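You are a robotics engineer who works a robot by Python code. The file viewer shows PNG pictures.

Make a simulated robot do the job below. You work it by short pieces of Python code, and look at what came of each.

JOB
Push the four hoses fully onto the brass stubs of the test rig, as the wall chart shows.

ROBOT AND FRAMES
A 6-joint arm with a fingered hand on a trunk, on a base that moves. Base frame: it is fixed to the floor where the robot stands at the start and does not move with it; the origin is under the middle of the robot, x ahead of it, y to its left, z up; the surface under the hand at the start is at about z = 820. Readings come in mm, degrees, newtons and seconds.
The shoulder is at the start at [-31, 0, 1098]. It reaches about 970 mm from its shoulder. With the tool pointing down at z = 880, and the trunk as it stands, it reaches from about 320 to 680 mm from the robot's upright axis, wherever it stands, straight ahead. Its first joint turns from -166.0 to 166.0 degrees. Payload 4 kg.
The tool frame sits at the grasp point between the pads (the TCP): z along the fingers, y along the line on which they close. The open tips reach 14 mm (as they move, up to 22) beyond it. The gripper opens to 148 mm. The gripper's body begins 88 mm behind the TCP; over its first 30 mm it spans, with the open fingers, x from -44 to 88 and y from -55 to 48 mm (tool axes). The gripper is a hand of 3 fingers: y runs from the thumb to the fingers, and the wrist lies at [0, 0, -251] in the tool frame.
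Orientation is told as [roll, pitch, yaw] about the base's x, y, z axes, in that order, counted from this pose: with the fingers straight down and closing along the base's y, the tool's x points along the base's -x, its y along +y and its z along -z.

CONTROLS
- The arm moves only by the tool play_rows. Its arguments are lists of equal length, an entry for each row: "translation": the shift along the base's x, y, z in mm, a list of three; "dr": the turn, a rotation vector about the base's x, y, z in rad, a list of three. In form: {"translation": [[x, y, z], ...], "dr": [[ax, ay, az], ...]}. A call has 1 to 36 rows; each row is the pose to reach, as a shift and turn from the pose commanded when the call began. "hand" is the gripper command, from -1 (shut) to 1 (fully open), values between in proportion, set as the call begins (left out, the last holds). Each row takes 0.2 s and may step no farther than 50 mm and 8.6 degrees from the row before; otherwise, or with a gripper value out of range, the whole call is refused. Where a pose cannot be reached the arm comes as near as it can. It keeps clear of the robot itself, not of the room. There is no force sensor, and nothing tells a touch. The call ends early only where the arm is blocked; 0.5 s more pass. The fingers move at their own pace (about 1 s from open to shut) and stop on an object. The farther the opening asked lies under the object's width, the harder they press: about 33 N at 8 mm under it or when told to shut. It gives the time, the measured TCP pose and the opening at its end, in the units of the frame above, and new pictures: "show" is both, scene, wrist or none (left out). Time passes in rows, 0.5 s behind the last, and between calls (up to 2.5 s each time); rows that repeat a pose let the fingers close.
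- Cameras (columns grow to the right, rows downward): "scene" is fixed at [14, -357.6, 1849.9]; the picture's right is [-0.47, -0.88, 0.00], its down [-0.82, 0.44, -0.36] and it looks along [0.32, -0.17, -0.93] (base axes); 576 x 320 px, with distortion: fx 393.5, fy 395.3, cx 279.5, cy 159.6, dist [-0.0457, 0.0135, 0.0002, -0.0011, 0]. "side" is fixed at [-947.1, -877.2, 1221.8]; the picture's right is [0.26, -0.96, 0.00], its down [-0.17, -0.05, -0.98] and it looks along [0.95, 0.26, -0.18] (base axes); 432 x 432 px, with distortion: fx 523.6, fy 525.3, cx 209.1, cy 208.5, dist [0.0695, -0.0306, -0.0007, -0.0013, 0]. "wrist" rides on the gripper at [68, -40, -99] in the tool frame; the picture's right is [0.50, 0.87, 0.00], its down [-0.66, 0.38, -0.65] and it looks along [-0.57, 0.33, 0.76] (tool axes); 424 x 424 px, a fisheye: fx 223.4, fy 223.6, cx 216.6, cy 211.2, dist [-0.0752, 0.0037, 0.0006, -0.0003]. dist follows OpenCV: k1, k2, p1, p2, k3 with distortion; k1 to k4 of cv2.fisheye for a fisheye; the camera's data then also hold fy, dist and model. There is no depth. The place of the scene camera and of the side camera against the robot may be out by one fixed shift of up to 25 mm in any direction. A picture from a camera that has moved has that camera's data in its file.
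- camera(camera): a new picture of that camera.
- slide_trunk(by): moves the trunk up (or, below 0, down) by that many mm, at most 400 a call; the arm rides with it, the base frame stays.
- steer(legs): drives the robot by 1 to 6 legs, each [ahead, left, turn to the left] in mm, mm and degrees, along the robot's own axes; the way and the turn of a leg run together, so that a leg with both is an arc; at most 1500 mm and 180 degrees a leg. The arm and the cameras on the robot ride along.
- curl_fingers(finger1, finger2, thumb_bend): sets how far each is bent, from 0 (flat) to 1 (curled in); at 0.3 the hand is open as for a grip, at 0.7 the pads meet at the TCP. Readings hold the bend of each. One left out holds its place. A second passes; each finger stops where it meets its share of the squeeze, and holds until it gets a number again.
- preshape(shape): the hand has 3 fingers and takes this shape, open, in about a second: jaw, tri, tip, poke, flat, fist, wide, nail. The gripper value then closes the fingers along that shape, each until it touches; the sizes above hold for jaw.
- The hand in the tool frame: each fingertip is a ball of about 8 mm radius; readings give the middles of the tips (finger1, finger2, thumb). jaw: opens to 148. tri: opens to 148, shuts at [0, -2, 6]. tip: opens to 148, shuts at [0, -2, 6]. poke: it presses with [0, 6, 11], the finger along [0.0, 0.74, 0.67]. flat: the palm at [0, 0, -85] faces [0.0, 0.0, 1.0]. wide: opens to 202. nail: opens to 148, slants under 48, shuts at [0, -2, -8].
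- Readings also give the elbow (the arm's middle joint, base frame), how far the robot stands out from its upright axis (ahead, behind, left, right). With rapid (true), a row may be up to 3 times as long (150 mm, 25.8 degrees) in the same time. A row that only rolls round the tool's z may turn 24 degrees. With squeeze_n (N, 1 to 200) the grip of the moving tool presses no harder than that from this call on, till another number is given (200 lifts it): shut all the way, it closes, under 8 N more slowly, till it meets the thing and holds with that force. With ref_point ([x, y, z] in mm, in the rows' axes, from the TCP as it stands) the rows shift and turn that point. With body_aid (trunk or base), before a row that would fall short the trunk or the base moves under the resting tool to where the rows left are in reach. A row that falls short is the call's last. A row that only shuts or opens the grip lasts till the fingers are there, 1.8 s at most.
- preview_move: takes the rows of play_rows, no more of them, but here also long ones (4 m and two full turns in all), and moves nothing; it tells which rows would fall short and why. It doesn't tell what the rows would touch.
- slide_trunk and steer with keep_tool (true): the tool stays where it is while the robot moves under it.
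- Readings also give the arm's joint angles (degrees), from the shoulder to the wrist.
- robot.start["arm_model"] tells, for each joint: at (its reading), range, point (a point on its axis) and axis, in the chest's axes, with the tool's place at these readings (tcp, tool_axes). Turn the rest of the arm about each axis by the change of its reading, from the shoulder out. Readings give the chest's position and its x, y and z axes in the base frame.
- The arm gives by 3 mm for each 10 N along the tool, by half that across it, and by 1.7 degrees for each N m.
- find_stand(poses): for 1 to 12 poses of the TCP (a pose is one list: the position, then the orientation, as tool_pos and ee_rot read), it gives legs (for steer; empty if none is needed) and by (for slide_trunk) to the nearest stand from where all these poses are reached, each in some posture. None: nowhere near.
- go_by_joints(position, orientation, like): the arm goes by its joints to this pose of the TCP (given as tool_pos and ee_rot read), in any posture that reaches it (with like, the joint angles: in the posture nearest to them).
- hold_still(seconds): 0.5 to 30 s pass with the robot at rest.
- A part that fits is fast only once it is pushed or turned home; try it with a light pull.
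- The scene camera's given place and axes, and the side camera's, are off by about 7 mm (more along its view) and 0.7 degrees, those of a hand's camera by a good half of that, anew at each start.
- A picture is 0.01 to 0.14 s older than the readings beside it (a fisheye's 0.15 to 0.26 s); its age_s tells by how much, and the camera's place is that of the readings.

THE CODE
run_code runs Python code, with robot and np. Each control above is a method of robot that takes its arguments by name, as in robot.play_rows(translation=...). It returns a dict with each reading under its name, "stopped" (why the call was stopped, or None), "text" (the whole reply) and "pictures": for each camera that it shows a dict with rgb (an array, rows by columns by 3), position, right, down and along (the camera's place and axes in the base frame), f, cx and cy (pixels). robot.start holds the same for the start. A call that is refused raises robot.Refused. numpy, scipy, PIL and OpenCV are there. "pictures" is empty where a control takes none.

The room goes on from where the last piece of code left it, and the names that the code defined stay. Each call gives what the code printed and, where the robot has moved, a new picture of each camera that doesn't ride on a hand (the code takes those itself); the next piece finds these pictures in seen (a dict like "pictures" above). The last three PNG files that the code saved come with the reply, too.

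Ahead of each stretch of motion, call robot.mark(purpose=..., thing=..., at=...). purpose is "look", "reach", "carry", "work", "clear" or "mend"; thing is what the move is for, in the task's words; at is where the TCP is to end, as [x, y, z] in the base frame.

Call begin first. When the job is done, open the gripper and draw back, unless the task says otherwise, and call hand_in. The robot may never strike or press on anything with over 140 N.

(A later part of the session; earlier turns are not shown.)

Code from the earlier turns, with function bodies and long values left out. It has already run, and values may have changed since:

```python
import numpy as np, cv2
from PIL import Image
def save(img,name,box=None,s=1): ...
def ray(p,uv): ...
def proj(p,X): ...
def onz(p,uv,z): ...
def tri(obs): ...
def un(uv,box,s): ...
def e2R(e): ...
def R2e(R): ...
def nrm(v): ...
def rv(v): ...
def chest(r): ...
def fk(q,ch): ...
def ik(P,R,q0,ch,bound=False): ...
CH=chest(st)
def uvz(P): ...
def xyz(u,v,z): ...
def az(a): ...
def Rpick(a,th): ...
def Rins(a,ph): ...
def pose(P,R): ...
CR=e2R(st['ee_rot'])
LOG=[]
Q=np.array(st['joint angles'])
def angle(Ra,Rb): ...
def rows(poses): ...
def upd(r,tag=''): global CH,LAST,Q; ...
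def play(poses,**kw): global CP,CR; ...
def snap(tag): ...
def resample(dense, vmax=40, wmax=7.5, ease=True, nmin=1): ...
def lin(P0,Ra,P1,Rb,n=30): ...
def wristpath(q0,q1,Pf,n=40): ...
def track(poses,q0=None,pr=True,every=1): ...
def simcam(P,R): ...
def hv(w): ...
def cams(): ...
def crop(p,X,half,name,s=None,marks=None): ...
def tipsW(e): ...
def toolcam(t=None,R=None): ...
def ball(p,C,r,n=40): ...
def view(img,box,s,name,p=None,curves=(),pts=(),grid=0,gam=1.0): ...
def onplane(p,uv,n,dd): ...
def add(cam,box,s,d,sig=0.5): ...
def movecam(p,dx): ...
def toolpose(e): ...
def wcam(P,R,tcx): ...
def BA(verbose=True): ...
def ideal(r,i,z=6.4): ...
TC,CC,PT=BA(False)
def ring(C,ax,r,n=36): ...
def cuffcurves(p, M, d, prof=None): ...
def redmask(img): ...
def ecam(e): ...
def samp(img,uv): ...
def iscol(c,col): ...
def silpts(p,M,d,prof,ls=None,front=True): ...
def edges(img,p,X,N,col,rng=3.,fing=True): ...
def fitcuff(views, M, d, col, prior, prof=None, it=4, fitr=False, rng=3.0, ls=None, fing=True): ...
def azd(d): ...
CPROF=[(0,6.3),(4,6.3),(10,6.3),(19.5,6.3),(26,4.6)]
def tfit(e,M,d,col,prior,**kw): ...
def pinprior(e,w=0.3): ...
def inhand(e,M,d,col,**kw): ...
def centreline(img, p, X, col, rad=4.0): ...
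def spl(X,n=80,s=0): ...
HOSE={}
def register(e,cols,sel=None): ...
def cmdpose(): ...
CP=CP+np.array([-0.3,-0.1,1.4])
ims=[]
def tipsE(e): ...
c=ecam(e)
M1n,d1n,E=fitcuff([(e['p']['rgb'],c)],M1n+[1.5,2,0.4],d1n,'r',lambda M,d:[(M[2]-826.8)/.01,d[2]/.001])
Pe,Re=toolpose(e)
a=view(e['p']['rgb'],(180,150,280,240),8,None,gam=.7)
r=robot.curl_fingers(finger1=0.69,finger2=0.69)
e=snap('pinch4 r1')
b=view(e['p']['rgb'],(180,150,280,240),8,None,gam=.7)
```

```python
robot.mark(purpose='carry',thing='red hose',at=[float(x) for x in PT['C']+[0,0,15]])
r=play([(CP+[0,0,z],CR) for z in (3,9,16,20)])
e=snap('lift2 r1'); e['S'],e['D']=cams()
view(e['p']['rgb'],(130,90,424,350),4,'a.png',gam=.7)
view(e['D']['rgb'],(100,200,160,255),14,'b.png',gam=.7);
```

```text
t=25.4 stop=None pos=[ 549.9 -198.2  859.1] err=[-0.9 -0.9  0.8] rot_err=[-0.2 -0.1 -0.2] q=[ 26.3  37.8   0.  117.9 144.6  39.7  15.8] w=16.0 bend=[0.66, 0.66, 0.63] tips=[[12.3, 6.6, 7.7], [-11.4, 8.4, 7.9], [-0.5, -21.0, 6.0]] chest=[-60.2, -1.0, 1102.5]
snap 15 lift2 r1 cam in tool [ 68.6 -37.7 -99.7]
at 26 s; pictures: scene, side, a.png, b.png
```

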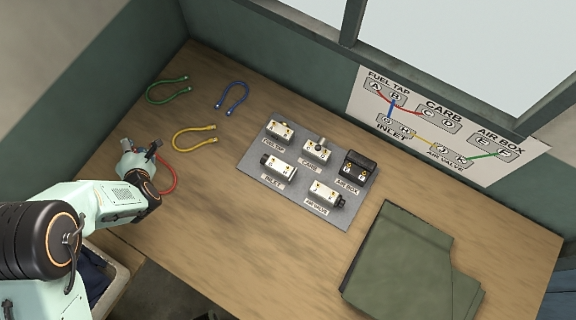

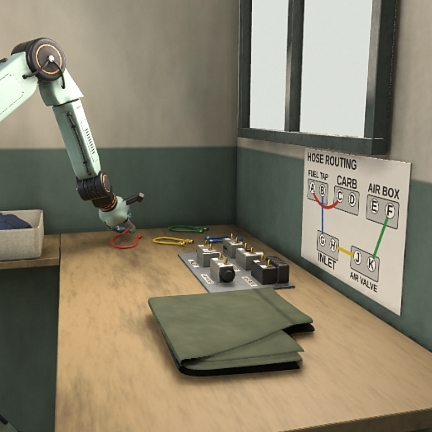

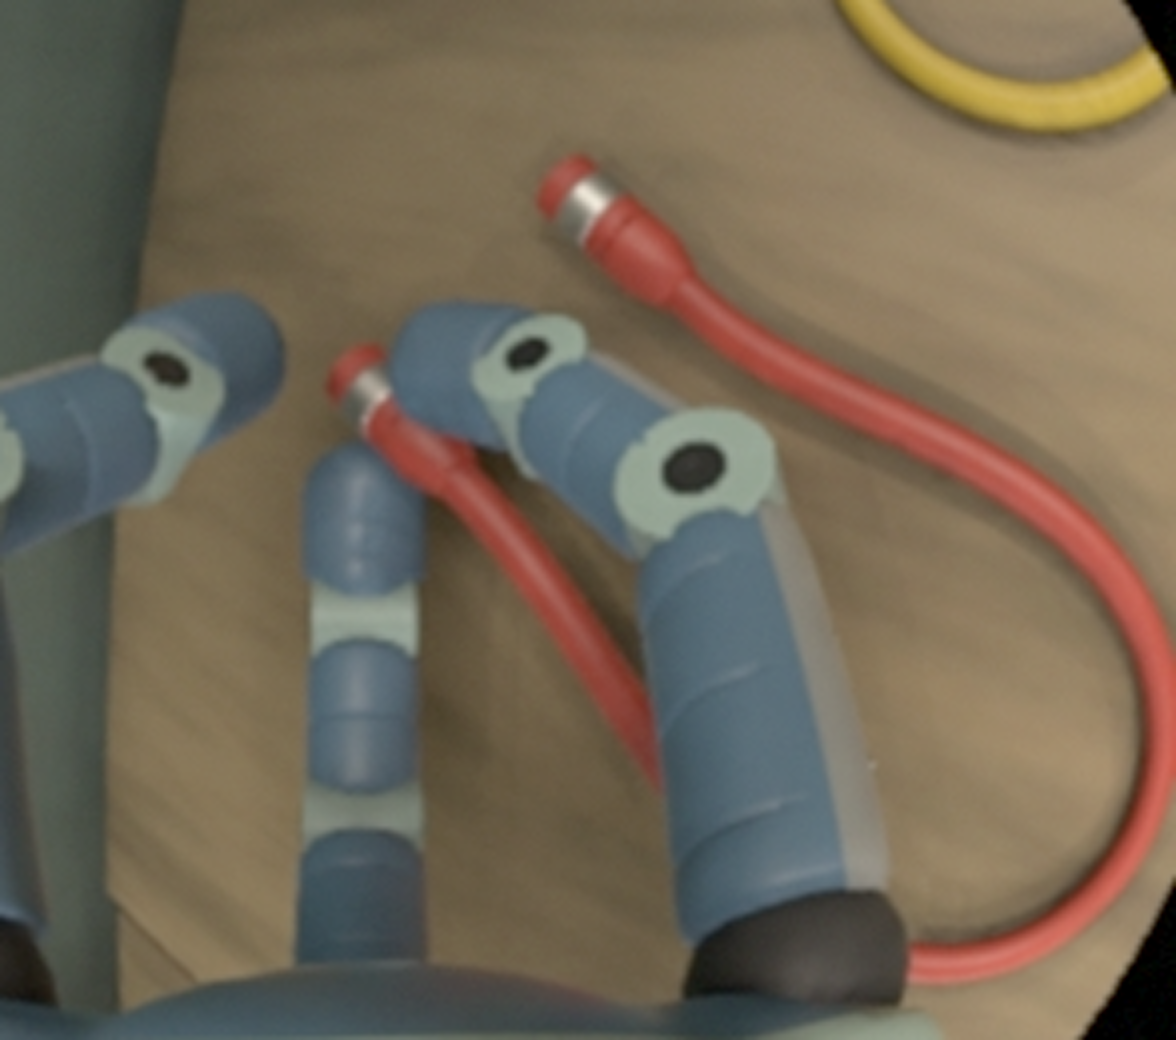

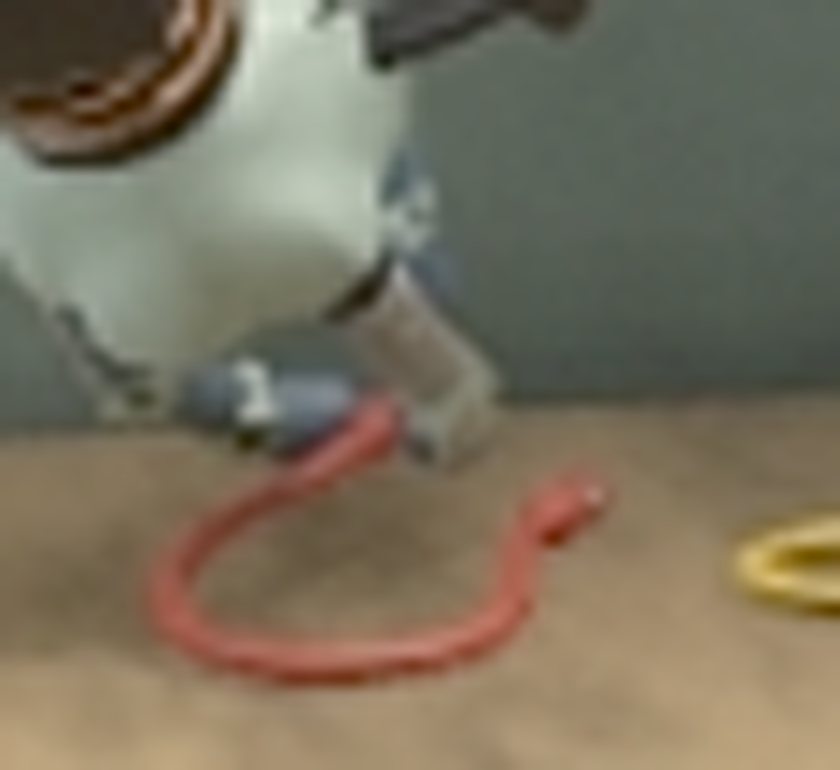

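```python
def pinprior(e,w=0.3,ws=0.05):
    t=e['tips']; mid=(t[0]+t[1])/2; ax=np.array([1.,0,0])
    def pr(M,d):
        q=M-mid; q=q-d*(q@d)
        return [(q@ax)/w, (q@np.cross(ax,d))/4., (d@ax)/ws]
    return pr
LS2=[0.8,2.,11.5,13,14.5,16,17.5,19,20.5,22,23.5,25,30,33,36,39]
CP2=CPROF+[(26.5,3.8),(60,3.8)]
for i in (13,14,15):
    Mt,dt=inhand(LOG[i],[0,1,20],[0,-.61,.79],'r',prof=CP2,ls=LS2)
e=LOG[15]
view(e['p']['rgb'],(190,150,290,250),11,'a.png',TC,cuffcurves(TC,Mt,dt,CPROF)+[(ball(TC,t,8),2) for t in e['tips']],gam=.7)
save(e['S']['rgb'],'b.png',(100,110,200,210),9)
```

```text
fit: edges [26] rms 0.47 px r 6.30
mouth [-1.8  1.5 21.9] d [-0.065, -0.594, 0.802] phi 36.5 side -3.7 ahead 16.0 off [-0.2  4.4  3.2]
fit: edges [24] rms 0.42 px r 6.30
mouth [-1.1  0.2 21.1] d [-0.038, -0.605, 0.795] phi 37.3 side -2.2 ahead 15.0 off [-0.5  2.6  1.9]
fit: edges [16] rms 1.25 px r 6.30
mouth [-0.2  1.3 20.3] d [-0.039, -0.529, 0.848] phi 32.0 side -2.2 ahead 13.9 off [-0.1  1.2  0.7]
at 26 s; pictures: a.png, b.png
```

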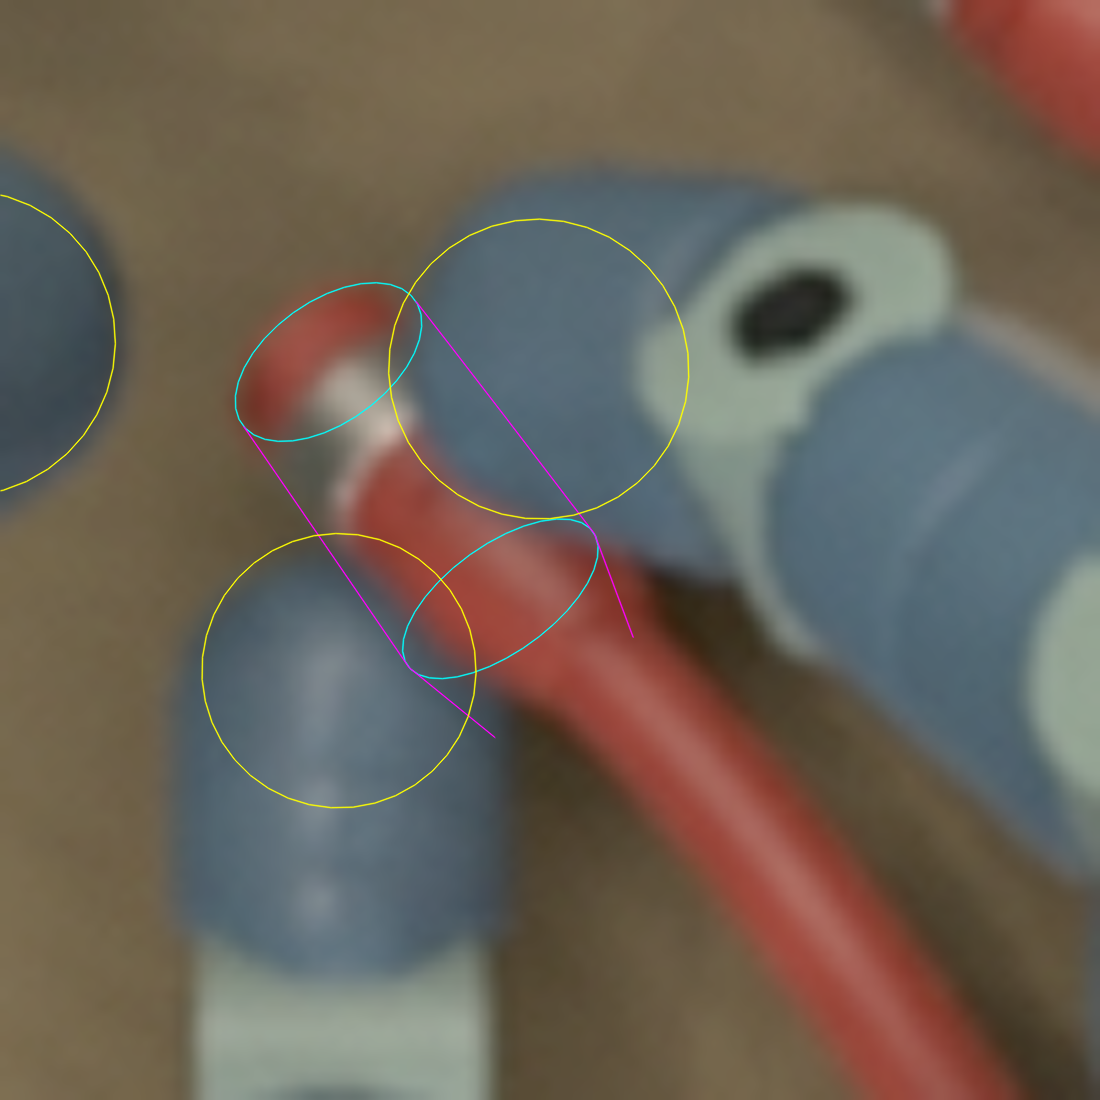

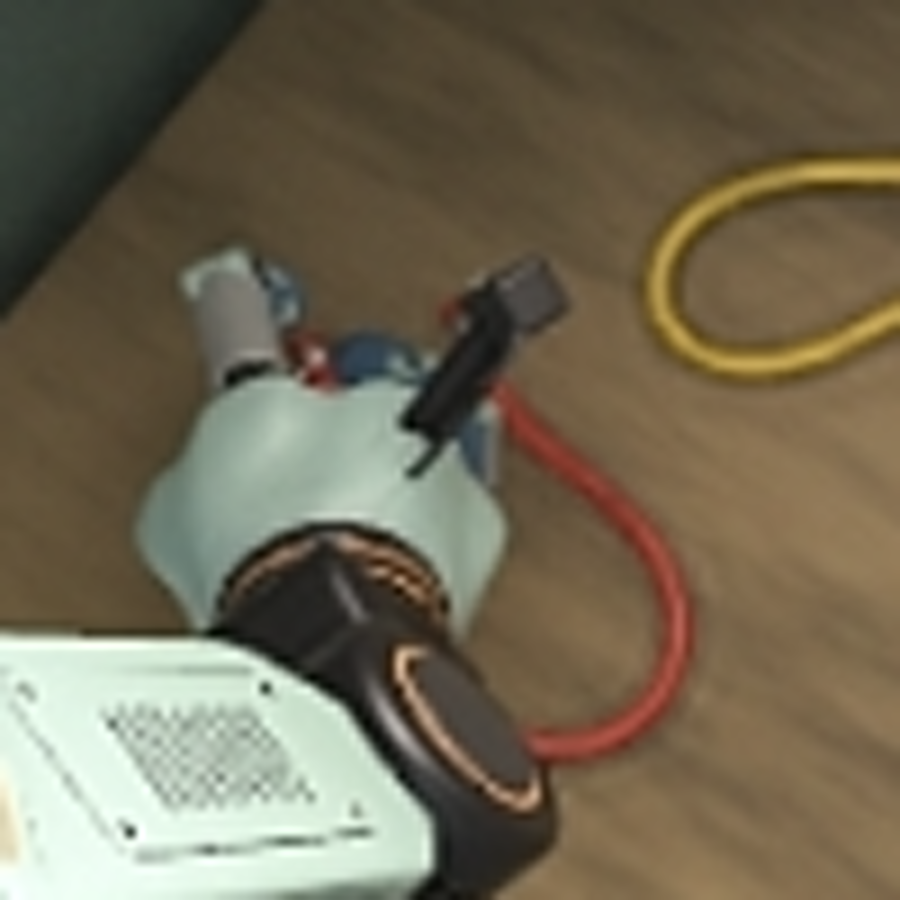

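```python
def sm(s,a=0,b=1): x=np.clip((s-a)/(b-a),0,1); return x*x*(3-2*x)
def bez(Ps,s):
    Ps=[np.array(p,float) for p in Ps]
    while len(Ps)>1: Ps=[a+(b-a)*s for a,b in zip(Ps[:-1],Ps[1:])]
    return Ps[0]
P0=CP.copy(); Pm=xyz(170,520,1040); Pend=PT['C']+[0,0,75]
dense=[]
for s in np.linspace(0,1,50):
    th=52-52*sm(s,0.05,1); ps=-1+142*sm(s,0.1,1)
    dense.append((bez([P0,P0+[0,0,170],Pm+[40,40,0],Pm],s),Rpick(ps,th)))
seg=resample(dense,vmax=30,wmax=7); print(len(seg))
qs=track(seg,every=2)
track(resample(lin(Pm,Rpick(141,0),Pend,Rpick(141,-37))),qs[-1],every=2)
t,d=rows(seg); print(robot.preview_move(translation=t,dr=d)['text'])
```

```text
26
0 tcp [369.6 453.5 868.6] z [ 6.7  4.2 -6.2] q [ 26.3  36.1   0.  118.2 143.2  38.6  17.5] e 0.0 wrist [ 202.2  348.5 1023. ] elb [ 143.5  217.7 1339.8]
2 tcp [362.2 456.2 919.5] z [ 6.6  4.  -6.3] q [ 27.9  28.7   0.  118.8 132.9  33.2  27.2] e 0.0 wrist [ 196.4  355.1 1078.1] elb [ 122.   191.1 1375.5]
4 tcp [344.2 462.7 961.9] z [ 6.7  2.4 -7. ] q [ 33.7  24.5   0.  112.2  92.7  33.9  55.6] e 0.0 wrist [ 176.4  401.8 1138. ] elb [  95.5  181.6 1394.6]
6 tcp [328.7 468.2 982.6] z [ 6.4  0.8 -7.6] q [ 37.3  25.3   0.  103.1  67.   43.6  69.2] e 0.0 wrist [ 167.5  448.  1173.6] elb [  85.9  190.5 1392.4]
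8 tcp [314.  473.4 996.7] z [ 5.8 -0.6 -8.1] q [39.1 27.7  0.  93.5 51.8 54.6 72.4] e 0.0 wrist [ 168.7  488.1 1200.5] elb [  83.6  204.6 1382.9]
10 tcp [ 299.7  478.4 1007.3] z [ 4.9 -1.7 -8.6] q [39.6 30.7  0.  84.1 41.3 64.7 70.5] e 0.0 wrist [ 177.5  519.9 1222.2] elb [  85.5  219.1 1370.4]
12 tcp [ 285.3  483.4 1015.6] z [ 3.8 -2.3 -9. ] q [39.3 33.3  0.  76.  33.  73.  65.4] e 0.0 wrist [ 190.4  542.1 1240.2] elb [  89.7  230.8 1358. ]
14 tcp [ 270.8  488.4 1022.4] z [ 2.7 -2.6 -9.3] q [38.6 35.2  0.  69.8 25.9 78.9 57.9] e 0.0 wrist [ 204.3  554.3 1255. ] elb [  94.7  238.  1348.7]
16 tcp [ 255.8  493.5 1027.8] z [ 1.6 -2.5 -9.5] q [37.7 35.8  0.  66.5 19.5 82.  48.5] e 0.0 wrist [ 215.7  557.1 1267. ] elb [  98.6  239.3 1345.4]
18 tcp [ 240.1  498.7 1032.2] z [ 0.7 -2.1 -9.7] q [37.1 34.9  0.  66.4 14.  81.8 37.5] e 0.0 wrist [ 221.5  552.1 1276.5] elb [ 100.   234.6 1349.4]
20 tcp [ 223.3  504.2 1035.7] z [ 0.2 -1.5 -9.9] q [37.  32.8  0.  69.1  9.5 78.9 25.5] e 0.0 wrist [ 219.3  541.7 1283.6] elb [  97.7  225.  1359.7]
22 tcp [ 204.1  510.3 1038.3] z [ -0.1  -0.7 -10. ] q [37.8 29.7  0.  73.8  6.7 73.7 12.1] e 0.0 wrist [ 206.3  528.9 1288.3] elb [  90.7  212.3 1373.9]
24 tcp [ 179.6  517.5 1039.9] z [ -0.   -0.1 -10. ] q [40.  26.8  0.  78.9  6.1 68.1 -1.5] e 0.0 wrist [ 180.3  519.5 1290.6] elb [  79.3  201.2 1387.1]
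25 tcp [ 170.  520. 1040.] z [  0.   0. -10.] q [41.  26.4  0.  79.7  6.3 67.3 -4.1] e 0.0 wrist [ 170.   520.  1290.7] elb [  75.4  200.3 1389.2]
0 tcp [ 161.5  528.1 1036.3] z [  0.1   0.3 -10. ] q [42.1 26.4  0.  80.6  6.6 65.  -5.4] e 0.0 wrist [ 159.2  521.6 1287. ] elb [  71.7  201.2 1389.8]
2 tcp [ 119.2  568.6 1018.1] z [ 0.6  1.5 -9.9] q [ 47.6  27.    0.   84.4   9.7  53.6 -12.9] e 0.0 wrist [ 105.2  529.8 1265.4] elb [  53.6  209.1 1389.4]
4 tcp [ 70.9 614.8 997.2] z [ 1.1  3.  -9.5] q [ 53.7  29.5   0.   86.7  17.2  41.6 -24.5] e 0.0 wrist [  43.8  540.  1234.9] elb [  32.1  225.1 1381.7]
6 tcp [ 22.5 661.1 976.3] z [ 1.6  4.3 -8.9] q [ 59.6  33.9   0.   86.7  31.5  32.  -42.1] e 0.0 wrist [ -16.9  552.2 1198.6] elb [   7.4  247.9 1365. ]
8 tcp [-19.8 701.6 958. ] z [ 2.   5.4 -8.1] q [ 64.3  39.5   0.   84.3  50.7  27.3 -63.6] e 0.0 wrist [ -69.2  565.  1162.3] elb [ -17.8  271.6 1341.7]
9 tcp [-28.2 709.7 954.3] z [ 2.   5.7 -8. ] q [ 65.1  40.8   0.   83.6  55.   27.  -68.2] e 0.0 wrist [ -79.6  567.8 1154.6] elb [ -23.4  276.5 1335.9]
every row is in reach
fingertips at the last pose, as now bent (base frame): [[427.0, -353.0, 1032.0], [414.0, -373.0, 1032.0], [398.0, -344.0, 1034.0]]
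at 26 s; pictures: scene, side
```

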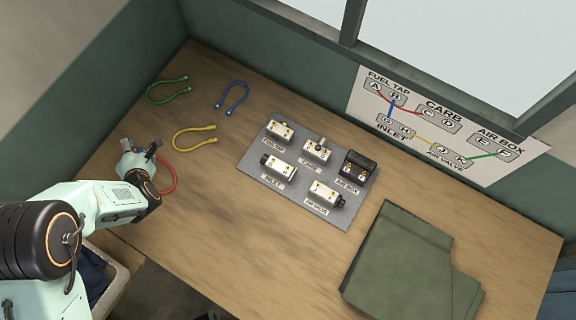

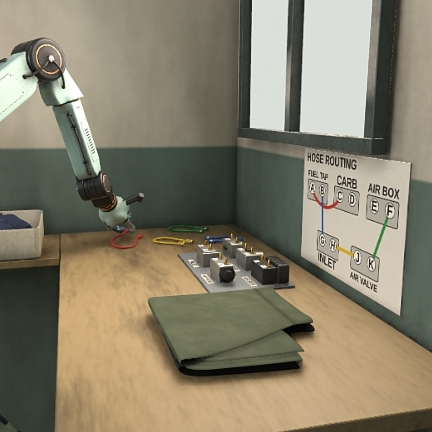

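```python
DENSE=dense
r=play(resample(dense[:14],vmax=26,wmax=5))
e=snap('carry1'); e['S'],e['D']=cams()
save(e['p']['rgb'],'a.png',None,2.5)
def wide(e,name,half=55,X=None,s=6):
    X=e['MP']-[0,0,10] if X is None else X
    ims=[]
    for k in 'SD':
        c=proj(CC[k],X); h,w=e[k]['rgb'].shape[:2]
        x0=int(np.clip(round(c[0])-half,0,w-2*half)); y0=int(np.clip(round(c[1])-half,0,h-2*half))
        ims.append(view(e[k]['rgb'],(x0,y0,x0+2*half,y0+2*half),s,None,gam=.8)); print(k,'box',(x0,y0),'s',s)
    Image.fromarray(np.hstack(ims)).save(name)
wide(e,'b.png')
```

```text
t=27.5 stop=None pos=[ 532.8 -219.4  962.3] err=[-0.5 -0.5 -0.6] rot_err=[-0.1 -0.  -0.3] q=[ 34.   24.6   0.  111.8  91.8  34.   56.2] w=12.4 bend=[0.69, 0.69, 0.63] tips=[[8.2, 5.2, 6.2], [-8.1, 4.3, 6.6], [-0.5, -21.0, 6.0]] chest=[-60.1, -1.0, 1102.4]
snap 16 carry1 cam in tool [ 69.4 -39.7 -99.6]
S box (76, 84) s 6
D box (75, 142) s 6
at 28 s; pictures: scene, side, a.png, b.png
```

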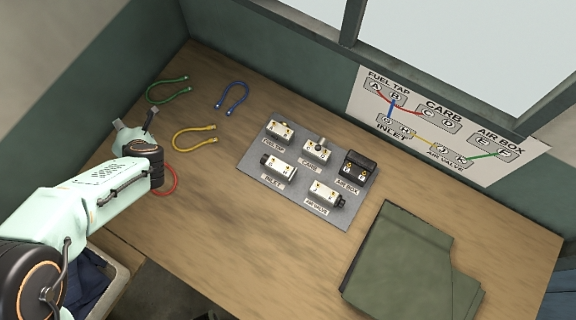

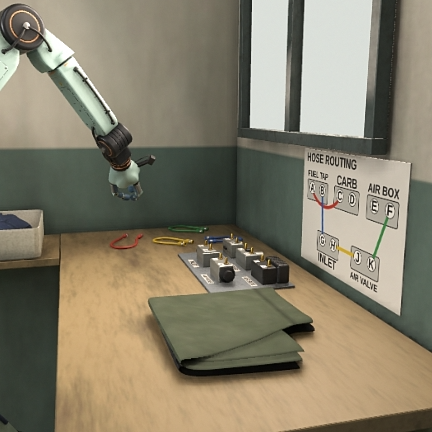

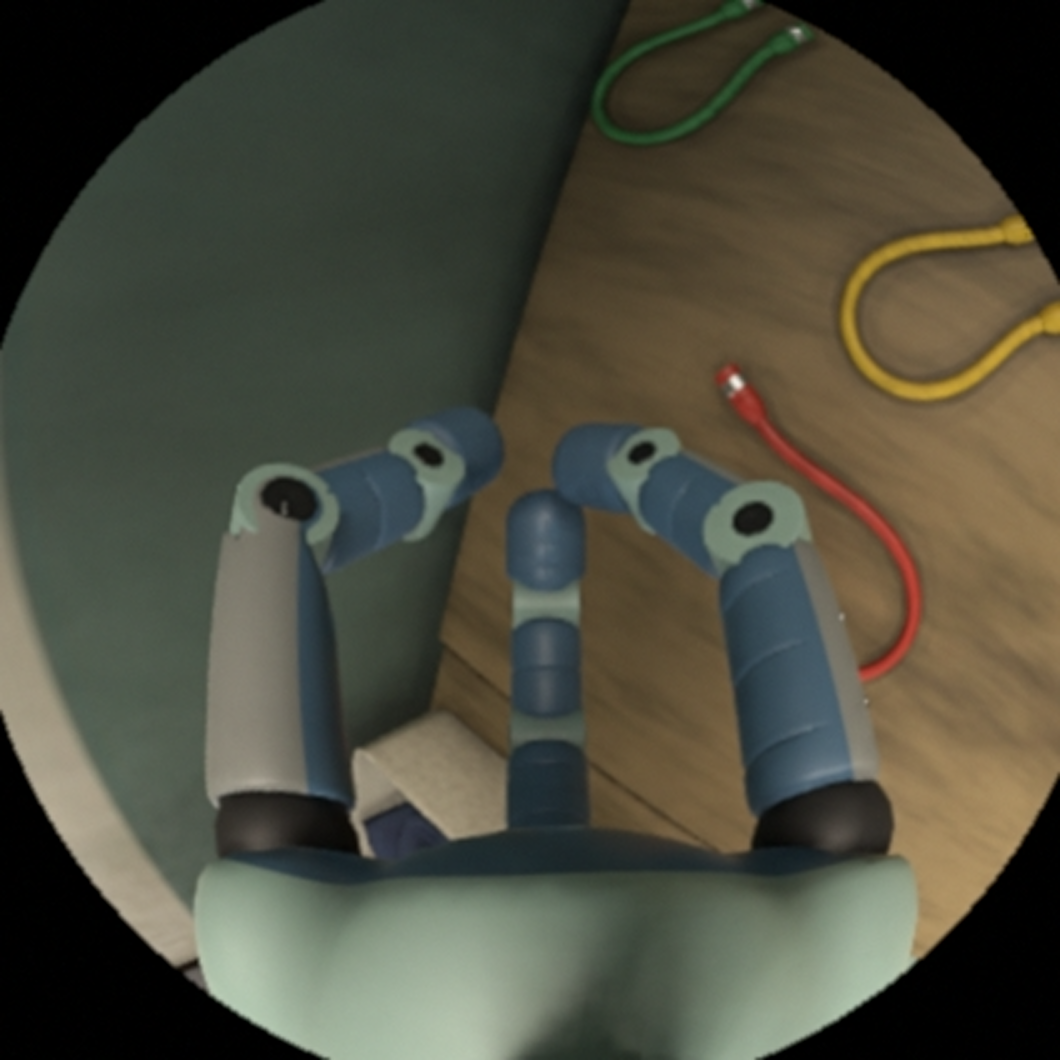

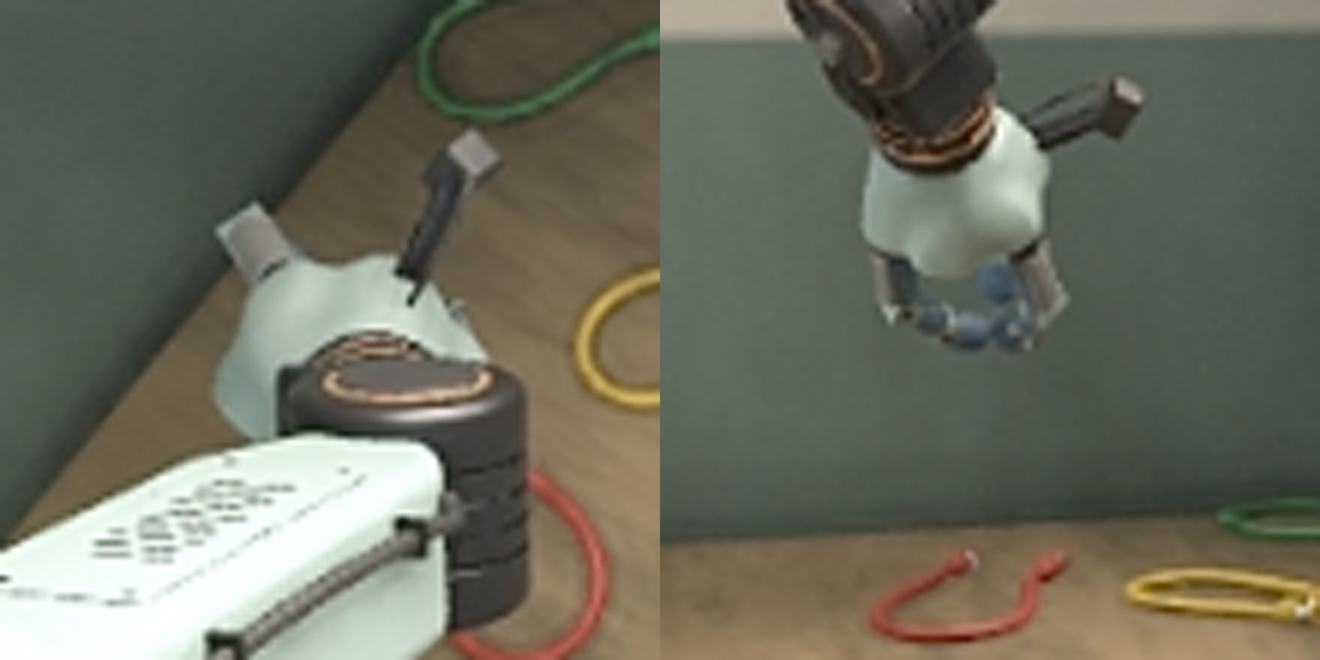

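```python
e=LOG[16]
view(e['D']['rgb'],(135,270,335,390),7,'a.png',gam=.8)
view(e['S']['rgb'],(320,185,500,320),6,'b.png',gam=.8)
cs={'nl':((338,294),(149,300)),'fl':((387,200),(273,290)),'fr':((453,238),(313,322))}
for k,(a,b) in cs.items():
    X,er=tri([(CC['S'],np.array(a,float)),(CC['D'],np.array(b,float))]); print(k,uvz(X),er)
print({k:uvz(PT[k]) for k in PT})
# block edges from the scene picture
sb8=(230,105)
blk={'tap':[(288,183),(333,115),(515,210),(472,279)],'carb':[(582,343),(626,275),(810,373),(767,441)],'box':[(880,510),(922,443),(1115,545),(1072,612)],'inlet':[(280,470),(323,400),(512,500),(468,571)],'valve':[(637,668),(682,598),(873,703),(830,772)]}
for k,v in blk.items(): print(k,uvz(onz(CC['S'],[un(x,sb8,8) for x in v],862)).tolist())
```

```text
nl [-272.5  418.5  842.1] [array([ 0., -0.]), array([-0.1,  0. ])]
fl [-272.3  687.1  837.9] [array([-0.6,  0.6]), array([ 1. , -0.4])]
fr [-459.9  684.3  841.4] [array([-0.4,  0.4]), array([ 0.7, -0.3])]
{'A': array([ 85.6, 709.1, 879.3]), 'B': array([ 41.7, 709.2, 879.3]), 'C': array([-28.2, 709.7, 879.3]), 'D': array([-71.9, 709.9, 879.3]), 'E': array([-142.4,  710.1,  879.3]), 'F': array([-186. ,  709.8,  879.3]), 'G': array([ 32.9, 620. , 879.3]), 'H': array([ -9.6, 620.4, 879.3]), 'J': array([-99.2, 620. , 879.3]), 'K': array([-142.9,  620.7,  879.3]), 'b1': array([265.7, 692.8, 828.4]), 'b2': array([225.2, 691.5, 828.4]), 'g1': array([399.6, 722.2, 828.3]), 'g2': array([368.6, 697.4, 828.3]), 'pl1': array([118.6, 564.6, 822.7]), 'pl2': array([116.6, 763.2, 822.7]), 'pl3': array([-217.6,  761.2,  822.7]), 'pl4': array([-219.2,  563.4,  822.7]), 'r1': array([374.1, 459.1, 828.4]), 'r2': array([354.9, 493.6, 828.4]), 'y1': array([239.3, 631.2, 828.4]), 'y2': array([212.6, 601.6, 828.4])}
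tap [[101.00377124809026, 692.7505195859299, 861.9999999999999], [101.2326718723252, 722.3805088505685, 862.0], [29.94679100135282, 723.8838403148461, 862.0], [29.55396347010531, 694.6118254989401, 862.0000000000001]]
carb [[-13.567078615561137, 693.6679980400587, 862.0], [-14.009771453020036, 722.5697313785778, 862.0], [-83.80911227294526, 723.5163264158313, 862.0000000000001], [-83.0809105399906, 695.0914788588827, 862.0000000000001]]
box [[-126.31304304380173, 693.1768823973621, 862.0], [-127.27032308586257, 720.8908931767457, 861.9999999999999], [-197.85603037357166, 722.1994681155234, 862.0000000000001], [-196.0678973129807, 694.5973014596977, 862.0000000000001]]
inlet [[48.99720881933025, 603.7597997342892, 862.0], [49.72560609934514, 631.9063847289417, 862.0], [-21.43226075669352, 634.0625061761943, 862.0], [-21.47089814669932, 605.7592955849993, 862.0]]
valve [[-84.51071432637214, 605.7219829993904, 862.0], [-85.43238359451546, 633.5962589772732, 862.0], [-155.00163519794248, 634.5764422342432, 862.0], [-153.92624379468506, 607.6109324922766, 862.0]]
at 28 s; pictures: a.png, b.png
```

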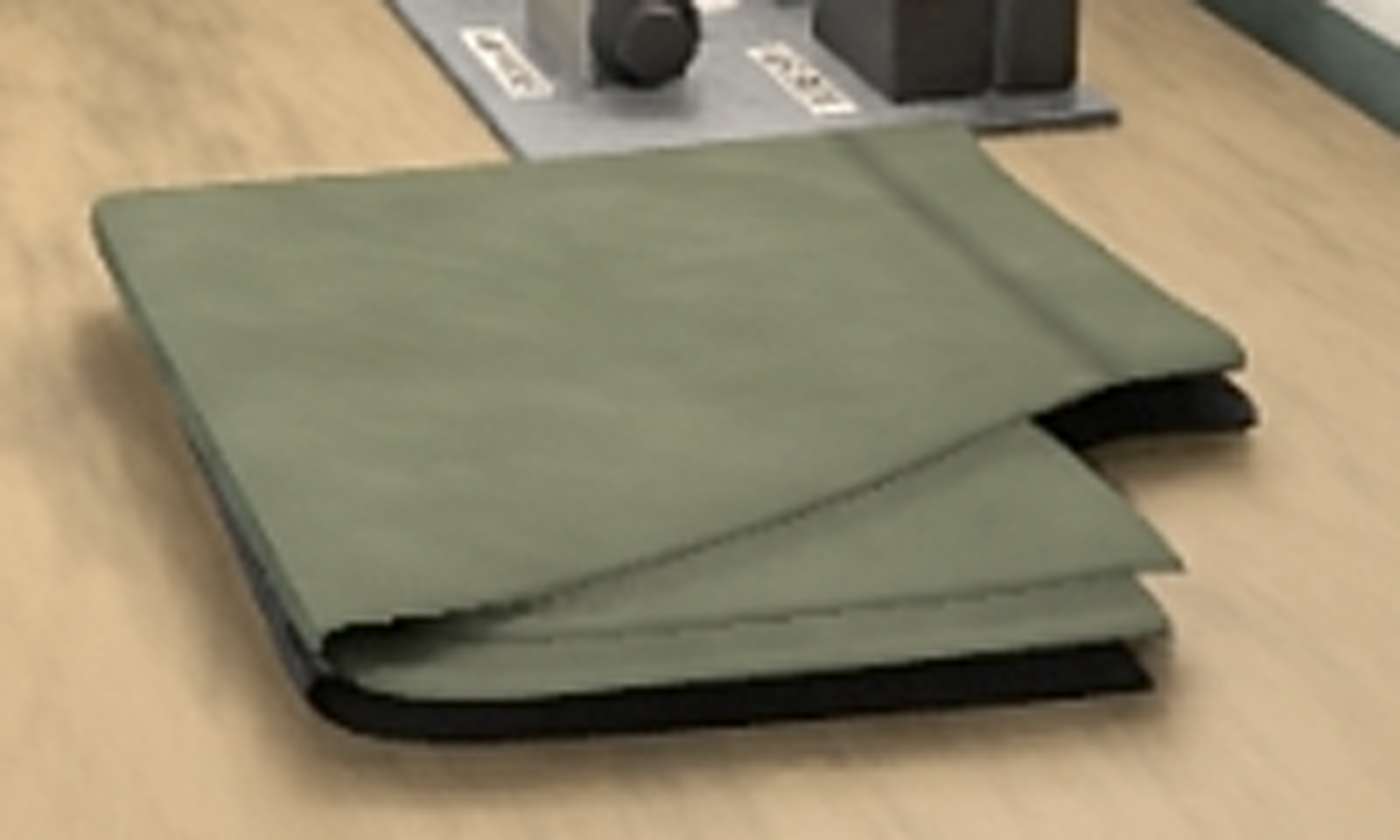

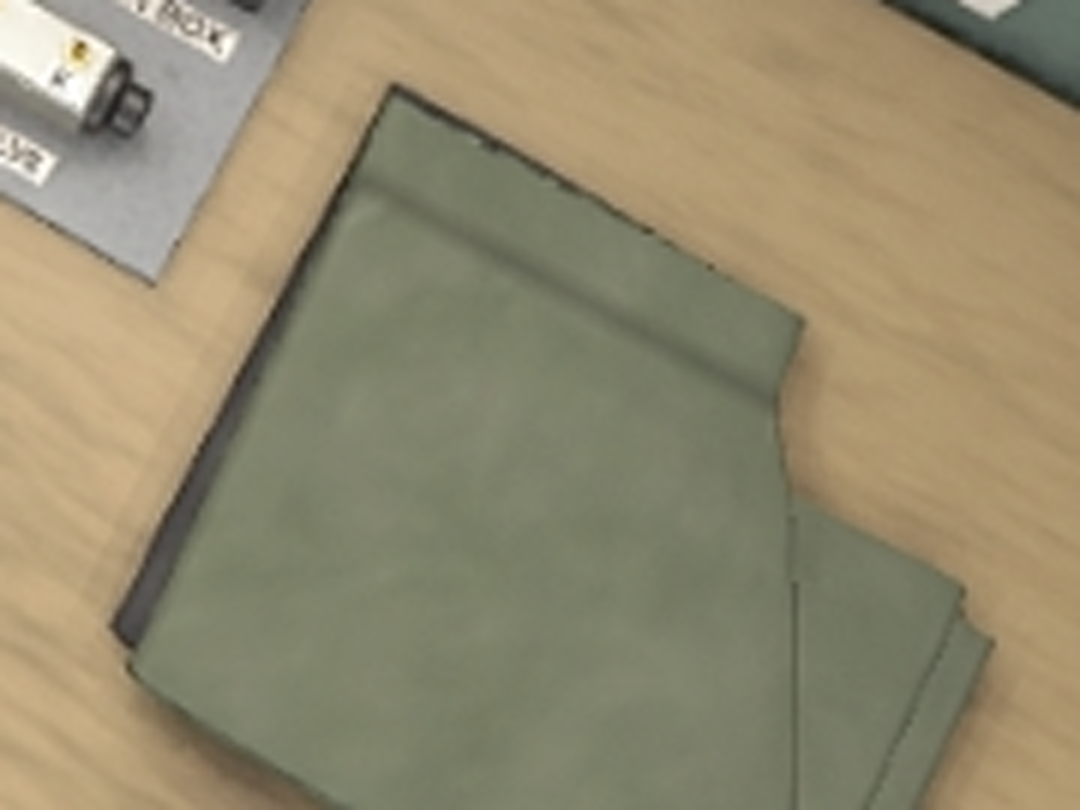

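```python
ZT=819.5
e=LOG[16]; c=ecam(e)
X=HOSE['r'].copy(); X[:,2]=ZT+4
for it in range(3):
    o=centreline(e['S']['rgb'],CC['S'],X,'r'); 
print(len(o)); Xs=onz(CC['S'],[q for i,q,w in o],ZT+4); print(Xs[::3,:2].tolist())
o2=centreline(e['p']['rgb'],c,X,'r'); Xw=onz(c,[q for i,q,w in o2],ZT+4); print(len(o2),np.round(Xw[::3,:2],1).tolist())
print('old',HOSE['r'][np.argmin(HOSE['r'][:,0])])
q=Q.copy()
for nm,P,R in [('hover',np.array([430,-228,880.]),Rpick(0,0)),('down',np.array([430,-228,822.]),Rpick(0,0)),('cloth',xyz(-365,480,845),Rpick(31,0)),('regrasp',xyz(-235,460,857),Rpick(31,52)),('insC',PT['C']+[0,0,15],Rpick(130,-20))]:
    q,er=ik(P,R,[29,30,0,100,0,60,150] if nm=='hover' else q,CH); print(nm,q,round(er,2),uvz(fk(q,CH)[2][[3,5]]).tolist())
```

```text
38
[[441.98484908323866, -196.21383740916264], [430.99774926945094, -201.88053059706525], [421.8272786435455, -210.33615514848975], [415.999382683031, -221.37495242400627], [414.2581623942186, -233.437611499979], [417.3549511278788, -245.30567220297746], [425.13715693658673, -255.36653627769013], [436.0414908641315, -262.33178113017624], [448.5077750823713, -265.4981008259146], [461.437663624829, -265.47045054076693], [473.99493699647087, -262.85038007769356], [485.84129802171606, -258.7308830269314], [497.2463667876747, -253.83556378123563]]
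37 [[414.4, -225.2], [414.6, -237.6], [419.5, -249.1], [428.6, -258.1], [440.3, -263.3], [452.8, -265.1], [465.5, -264.0], [477.6, -260.7], [489.1, -256.2], [500.4, -251.1], [511.6, -246.0], [523.2, -242.1], [535.4, -240.1]]
old [ 415.3 -229.4  824. ]
hover [ 26.8  30.1   0.  101.6   6.1  40.6 148.8] 0.0 [[128.9503163498905, 194.89894671502174, 1368.6666636213286], [250.45500929416312, 417.3217979899617, 1130.6951406878889]]
down [ 26.3  36.5   0.  101.7   7.   34.1 148.1] 0.0 [[144.1817703509731, 219.17463211238652, 1337.8538823186211], [250.4550969737932, 417.3220408183702, 1072.695140684789]]
cloth [93.2 52.3  0.  80.3 11.9 48.5 47.8] 0.0 [[-180.14371472323413, 265.0374791469576, 1296.9299150917432], [-364.9825516999187, 480.00299547001185, 1095.6951406808541]]
regrasp [98.1 65.2  0.  71.  44.2 89.3 28.6] 0.0 [[-234.96387144552767, 270.8868891244112, 1226.2883573034512], [-432.54519618445596, 459.6651752157681, 1011.3523515709496]]
insC [ 60.9  50.4   0.   67.6  17.5  39.  -21.1] 0.0 [[-11.49332022031218, 313.3657102377141, 1281.1254462225959], [-41.49093542612752, 624.9808828526367, 1129.9048215442956]]
at 28 s; pictures: none, as the robot has not moved
```

```python
robot.mark(purpose='reach',thing='red hose',at=[414,-230,822])
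Rn=Rpick(4,0); Pn=np.array([417.,-230,862])
seg=resample(lin(CP,CR,Pn,Rn),vmax=30,wmax=7); track(seg,every=3)
r=robot.preshape(shape='nail'); upd(r)
r=play(seg,hand=hv(30),squeeze_n=200)
e=snap('nail hover'); e['S'],e['D']=cams(); c=ecam(e)
save(e['p']['rgb'],'a.png',None,2.5)
view(e['D']['rgb'],(100,185,170,255),14,'b.png',CC['D'],[ball(CC['D'],t,8) for t in tipsE(e)],gam=.7);
```

```text
0 tcp [338.4 460.5 958. ] z [ 6.4  2.3 -7.3] q [ 33.6  24.2   0.  111.9  87.9  32.8  60. ] e 0.0 wrist [ 177.5  402.8 1141.4] elb [  95.2  180.3 1395.5]
3 tcp [298.2 441.1 919.5] z [ 4.1  1.6 -9. ] q [ 31.5  24.4   0.  110.2  52.1  26.9  96.4] e 0.0 wrist [ 196.7  401.7 1145.3] elb [ 101.9  178.2 1394.1]
6 tcp [254.3 420.1 877.4] z [ 1.1  0.5 -9.9] q [ 28.5  28.5   0.  106.1  15.4  32.9 134.2] e 0.0 wrist [ 226.6  408.4 1126.3] elb [ 119.7  191.6 1376.2]
8 tcp [238.3 412.3 862. ] z [  0.   0. -10.] q [ 27.5  30.9   0.  104.2   6.8  37.2 143.4] e 0.0 wrist [ 238.3  412.3 1112.7] elb [ 128.4  199.9 1365. ]
t=28.6 stop=None pos=[ 532.9 -219.1  962.1] err=[-0.4 -0.2 -0.8] rot_err=[-0.1 -0.  -0.3] q=[ 33.9  24.6   0.  111.8  91.9  34.   56.1] w=139.0 bend=[0.3, 0.31, 0.32] tips=[[70.4, 39.6, 7.2], [-70.2, 40.8, 6.6], [-1.1, -81.3, 6.5]] chest=[-60.1, -1.0, 1102.5]
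t=31.0 stop=None pos=[ 416.2 -229.9  861.4] err=[-0.8  0.1 -0.6] rot_err=[-0.2 -0.   0. ] q=[ 27.6  31.1   0.  104.1   6.6  36.9 143.4] w=31.2 bend=[0.67, 0.67, 0.54] tips=[[19.8, 12.3, -7.8], [-19.8, 12.0, -7.8], [0.0, -25.0, -7.6]] chest=[-60.2, -1.0, 1102.5]
snap 17 nail hover cam in tool [ 68.6 -39.  -98.6]
at 31 s; pictures: scene, side, a.png, b.png
```

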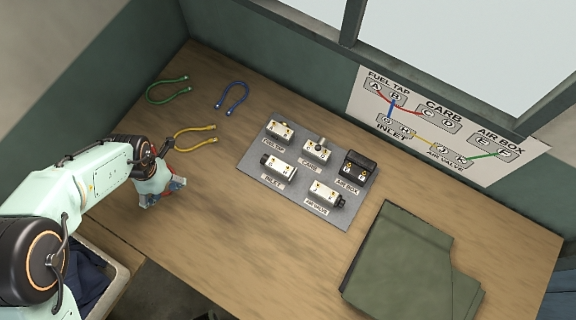

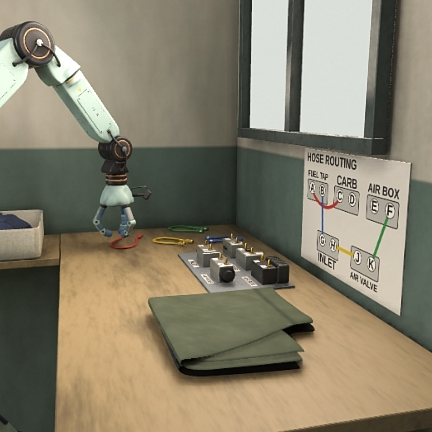

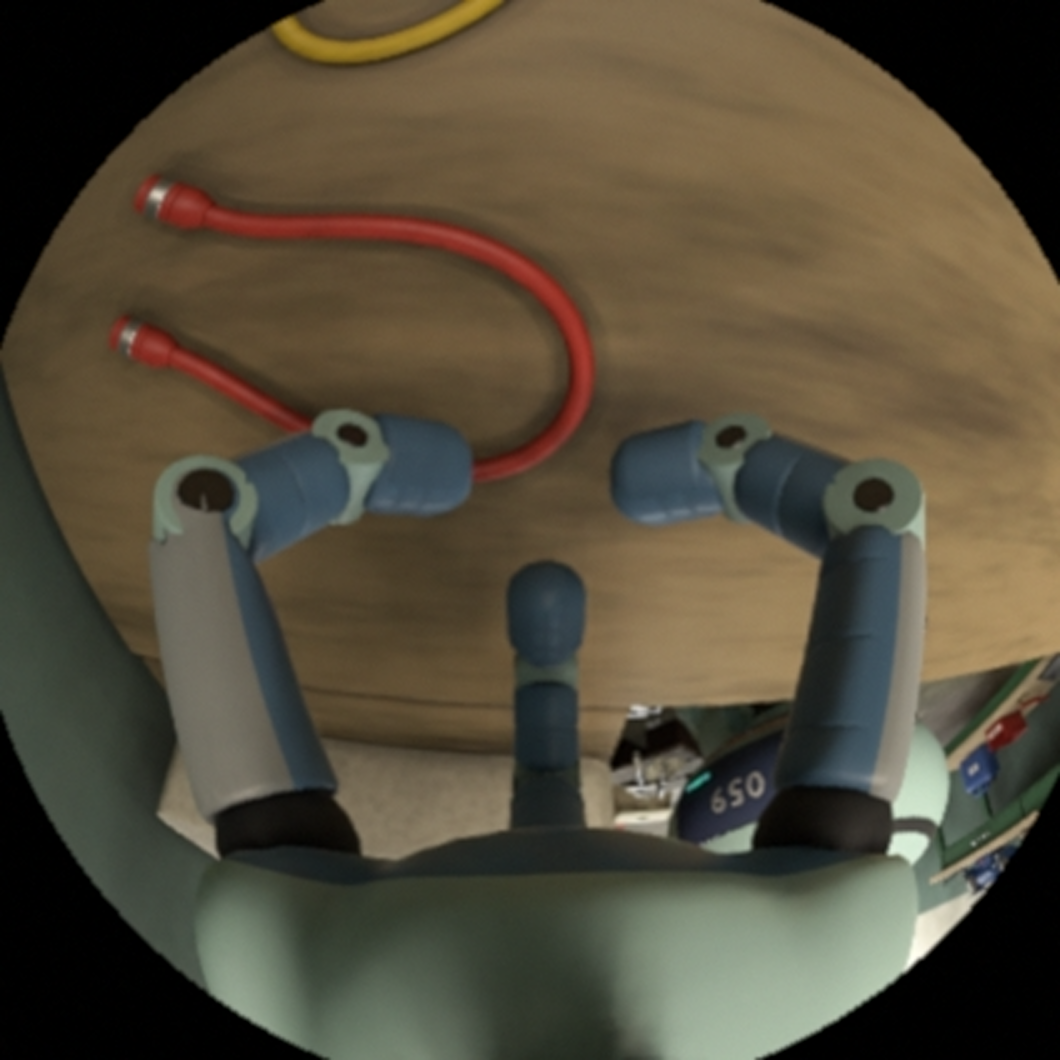

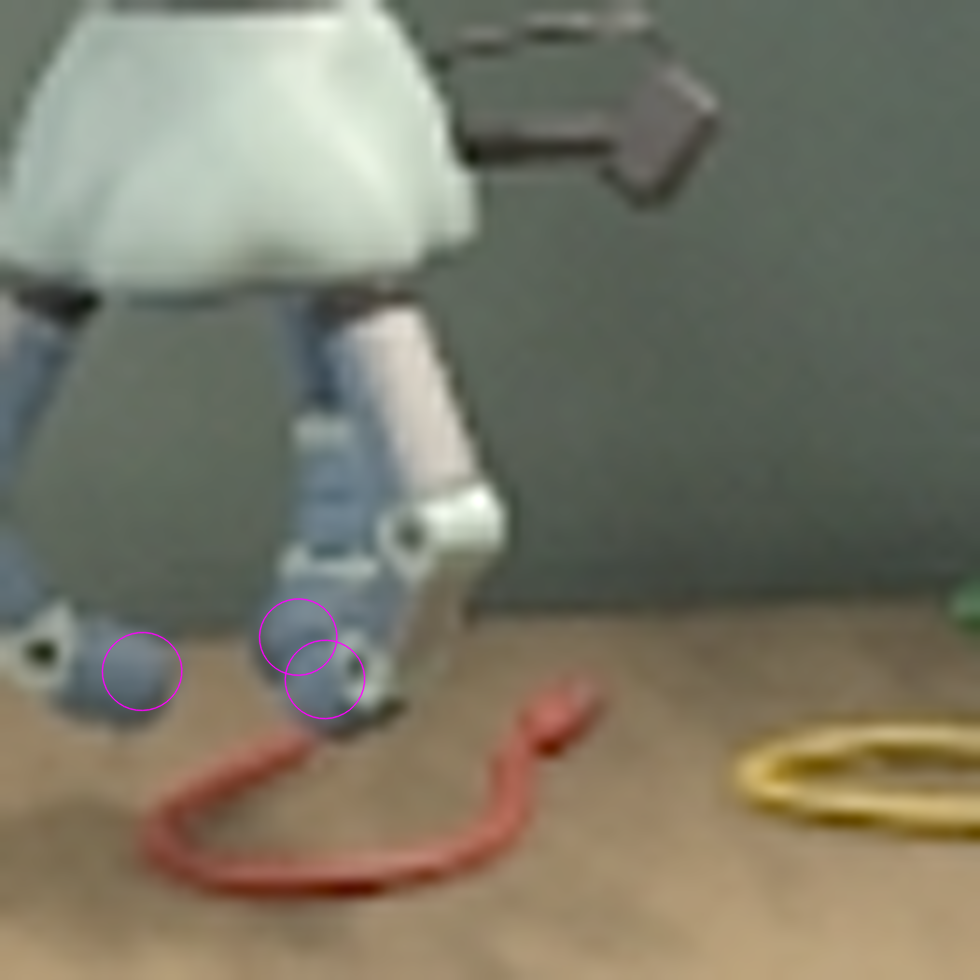

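```python
Pe,Re=toolpose(e); X=HOSE['r'].copy(); X[:,2]=ZT+4
for it in range(2):
    o2=centreline(e['p']['rgb'],c,X,'r'); Xw=onz(c,[q for i,q,w in o2],ZT+4)
Xt=(Xw-Pe)@Re; print(np.round(Xt[np.abs(Xt[:,1])<25],1).tolist())
near=Xt[(np.abs(Xt[:,0])<26)&(Xt[:,1]>-20)]; pf=np.polyfit(near[:,0],near[:,1],2); print(np.round(pf,4).tolist())
x0=-pf[1]/2/pf[0]; y0=np.polyval(pf,x0); print(x0,y0)
# apex to lie at tool (0,-3)
T=CP+Re@np.array([x0,y0+3,0]); T[2]=822.; print(T-CP)
r=play([(np.r_[T[:2],z],CR) for z in (852,838,829,824.5,822)])
e=snap('nail down'); print(toolpose(e)[0])
view(e['p']['rgb'],(130,110,310,270),6,'a.png',gam=.7);
```

```text
[[-24.7, -8.6, 37.4], [-21.8, -5.4, 37.4], [-18.5, -2.5, 37.4], [-15.0, 0.2, 37.5], [-11.1, 2.3, 37.5], [-6.9, 3.8, 37.5], [-2.5, 4.7, 37.5], [1.9, 5.2, 37.5], [6.5, 5.1, 37.5], [11.1, 4.1, 37.5], [15.4, 2.4, 37.6], [19.5, 0.2, 37.6], [23.2, -2.7, 37.6], [26.5, -5.9, 37.6], [29.3, -9.5, 37.6], [31.7, -13.3, 37.6], [33.4, -17.4, 37.6], [34.9, -21.4, 37.6]]
[-0.0185, 0.0889, 5.3341]
2.4010749713478567 5.44090659801467
[ -8.3  -3.  -40. ]
t=32.3 stop=None pos=[ 409.2 -234.1  822.1] err=[ 0.5 -1.1  0.1] rot_err=[-0.2 -0.1  0. ] q=[ 28.   35.2   0.  105.2   7.7  31.9 141.7] w=30.3 bend=[0.67, 0.67, 0.55] tips=[[19.8, 12.3, -7.8], [-19.9, 11.4, -7.6], [0.0, -22.6, -8.7]] chest=[-60.1, -1.0, 1102.5]
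snap 18 nail down cam in tool [ 69.3 -38.5 -98.6]
[ 408.8 -234.7  821.6]
at 32 s; pictures: scene, side, a.png
```

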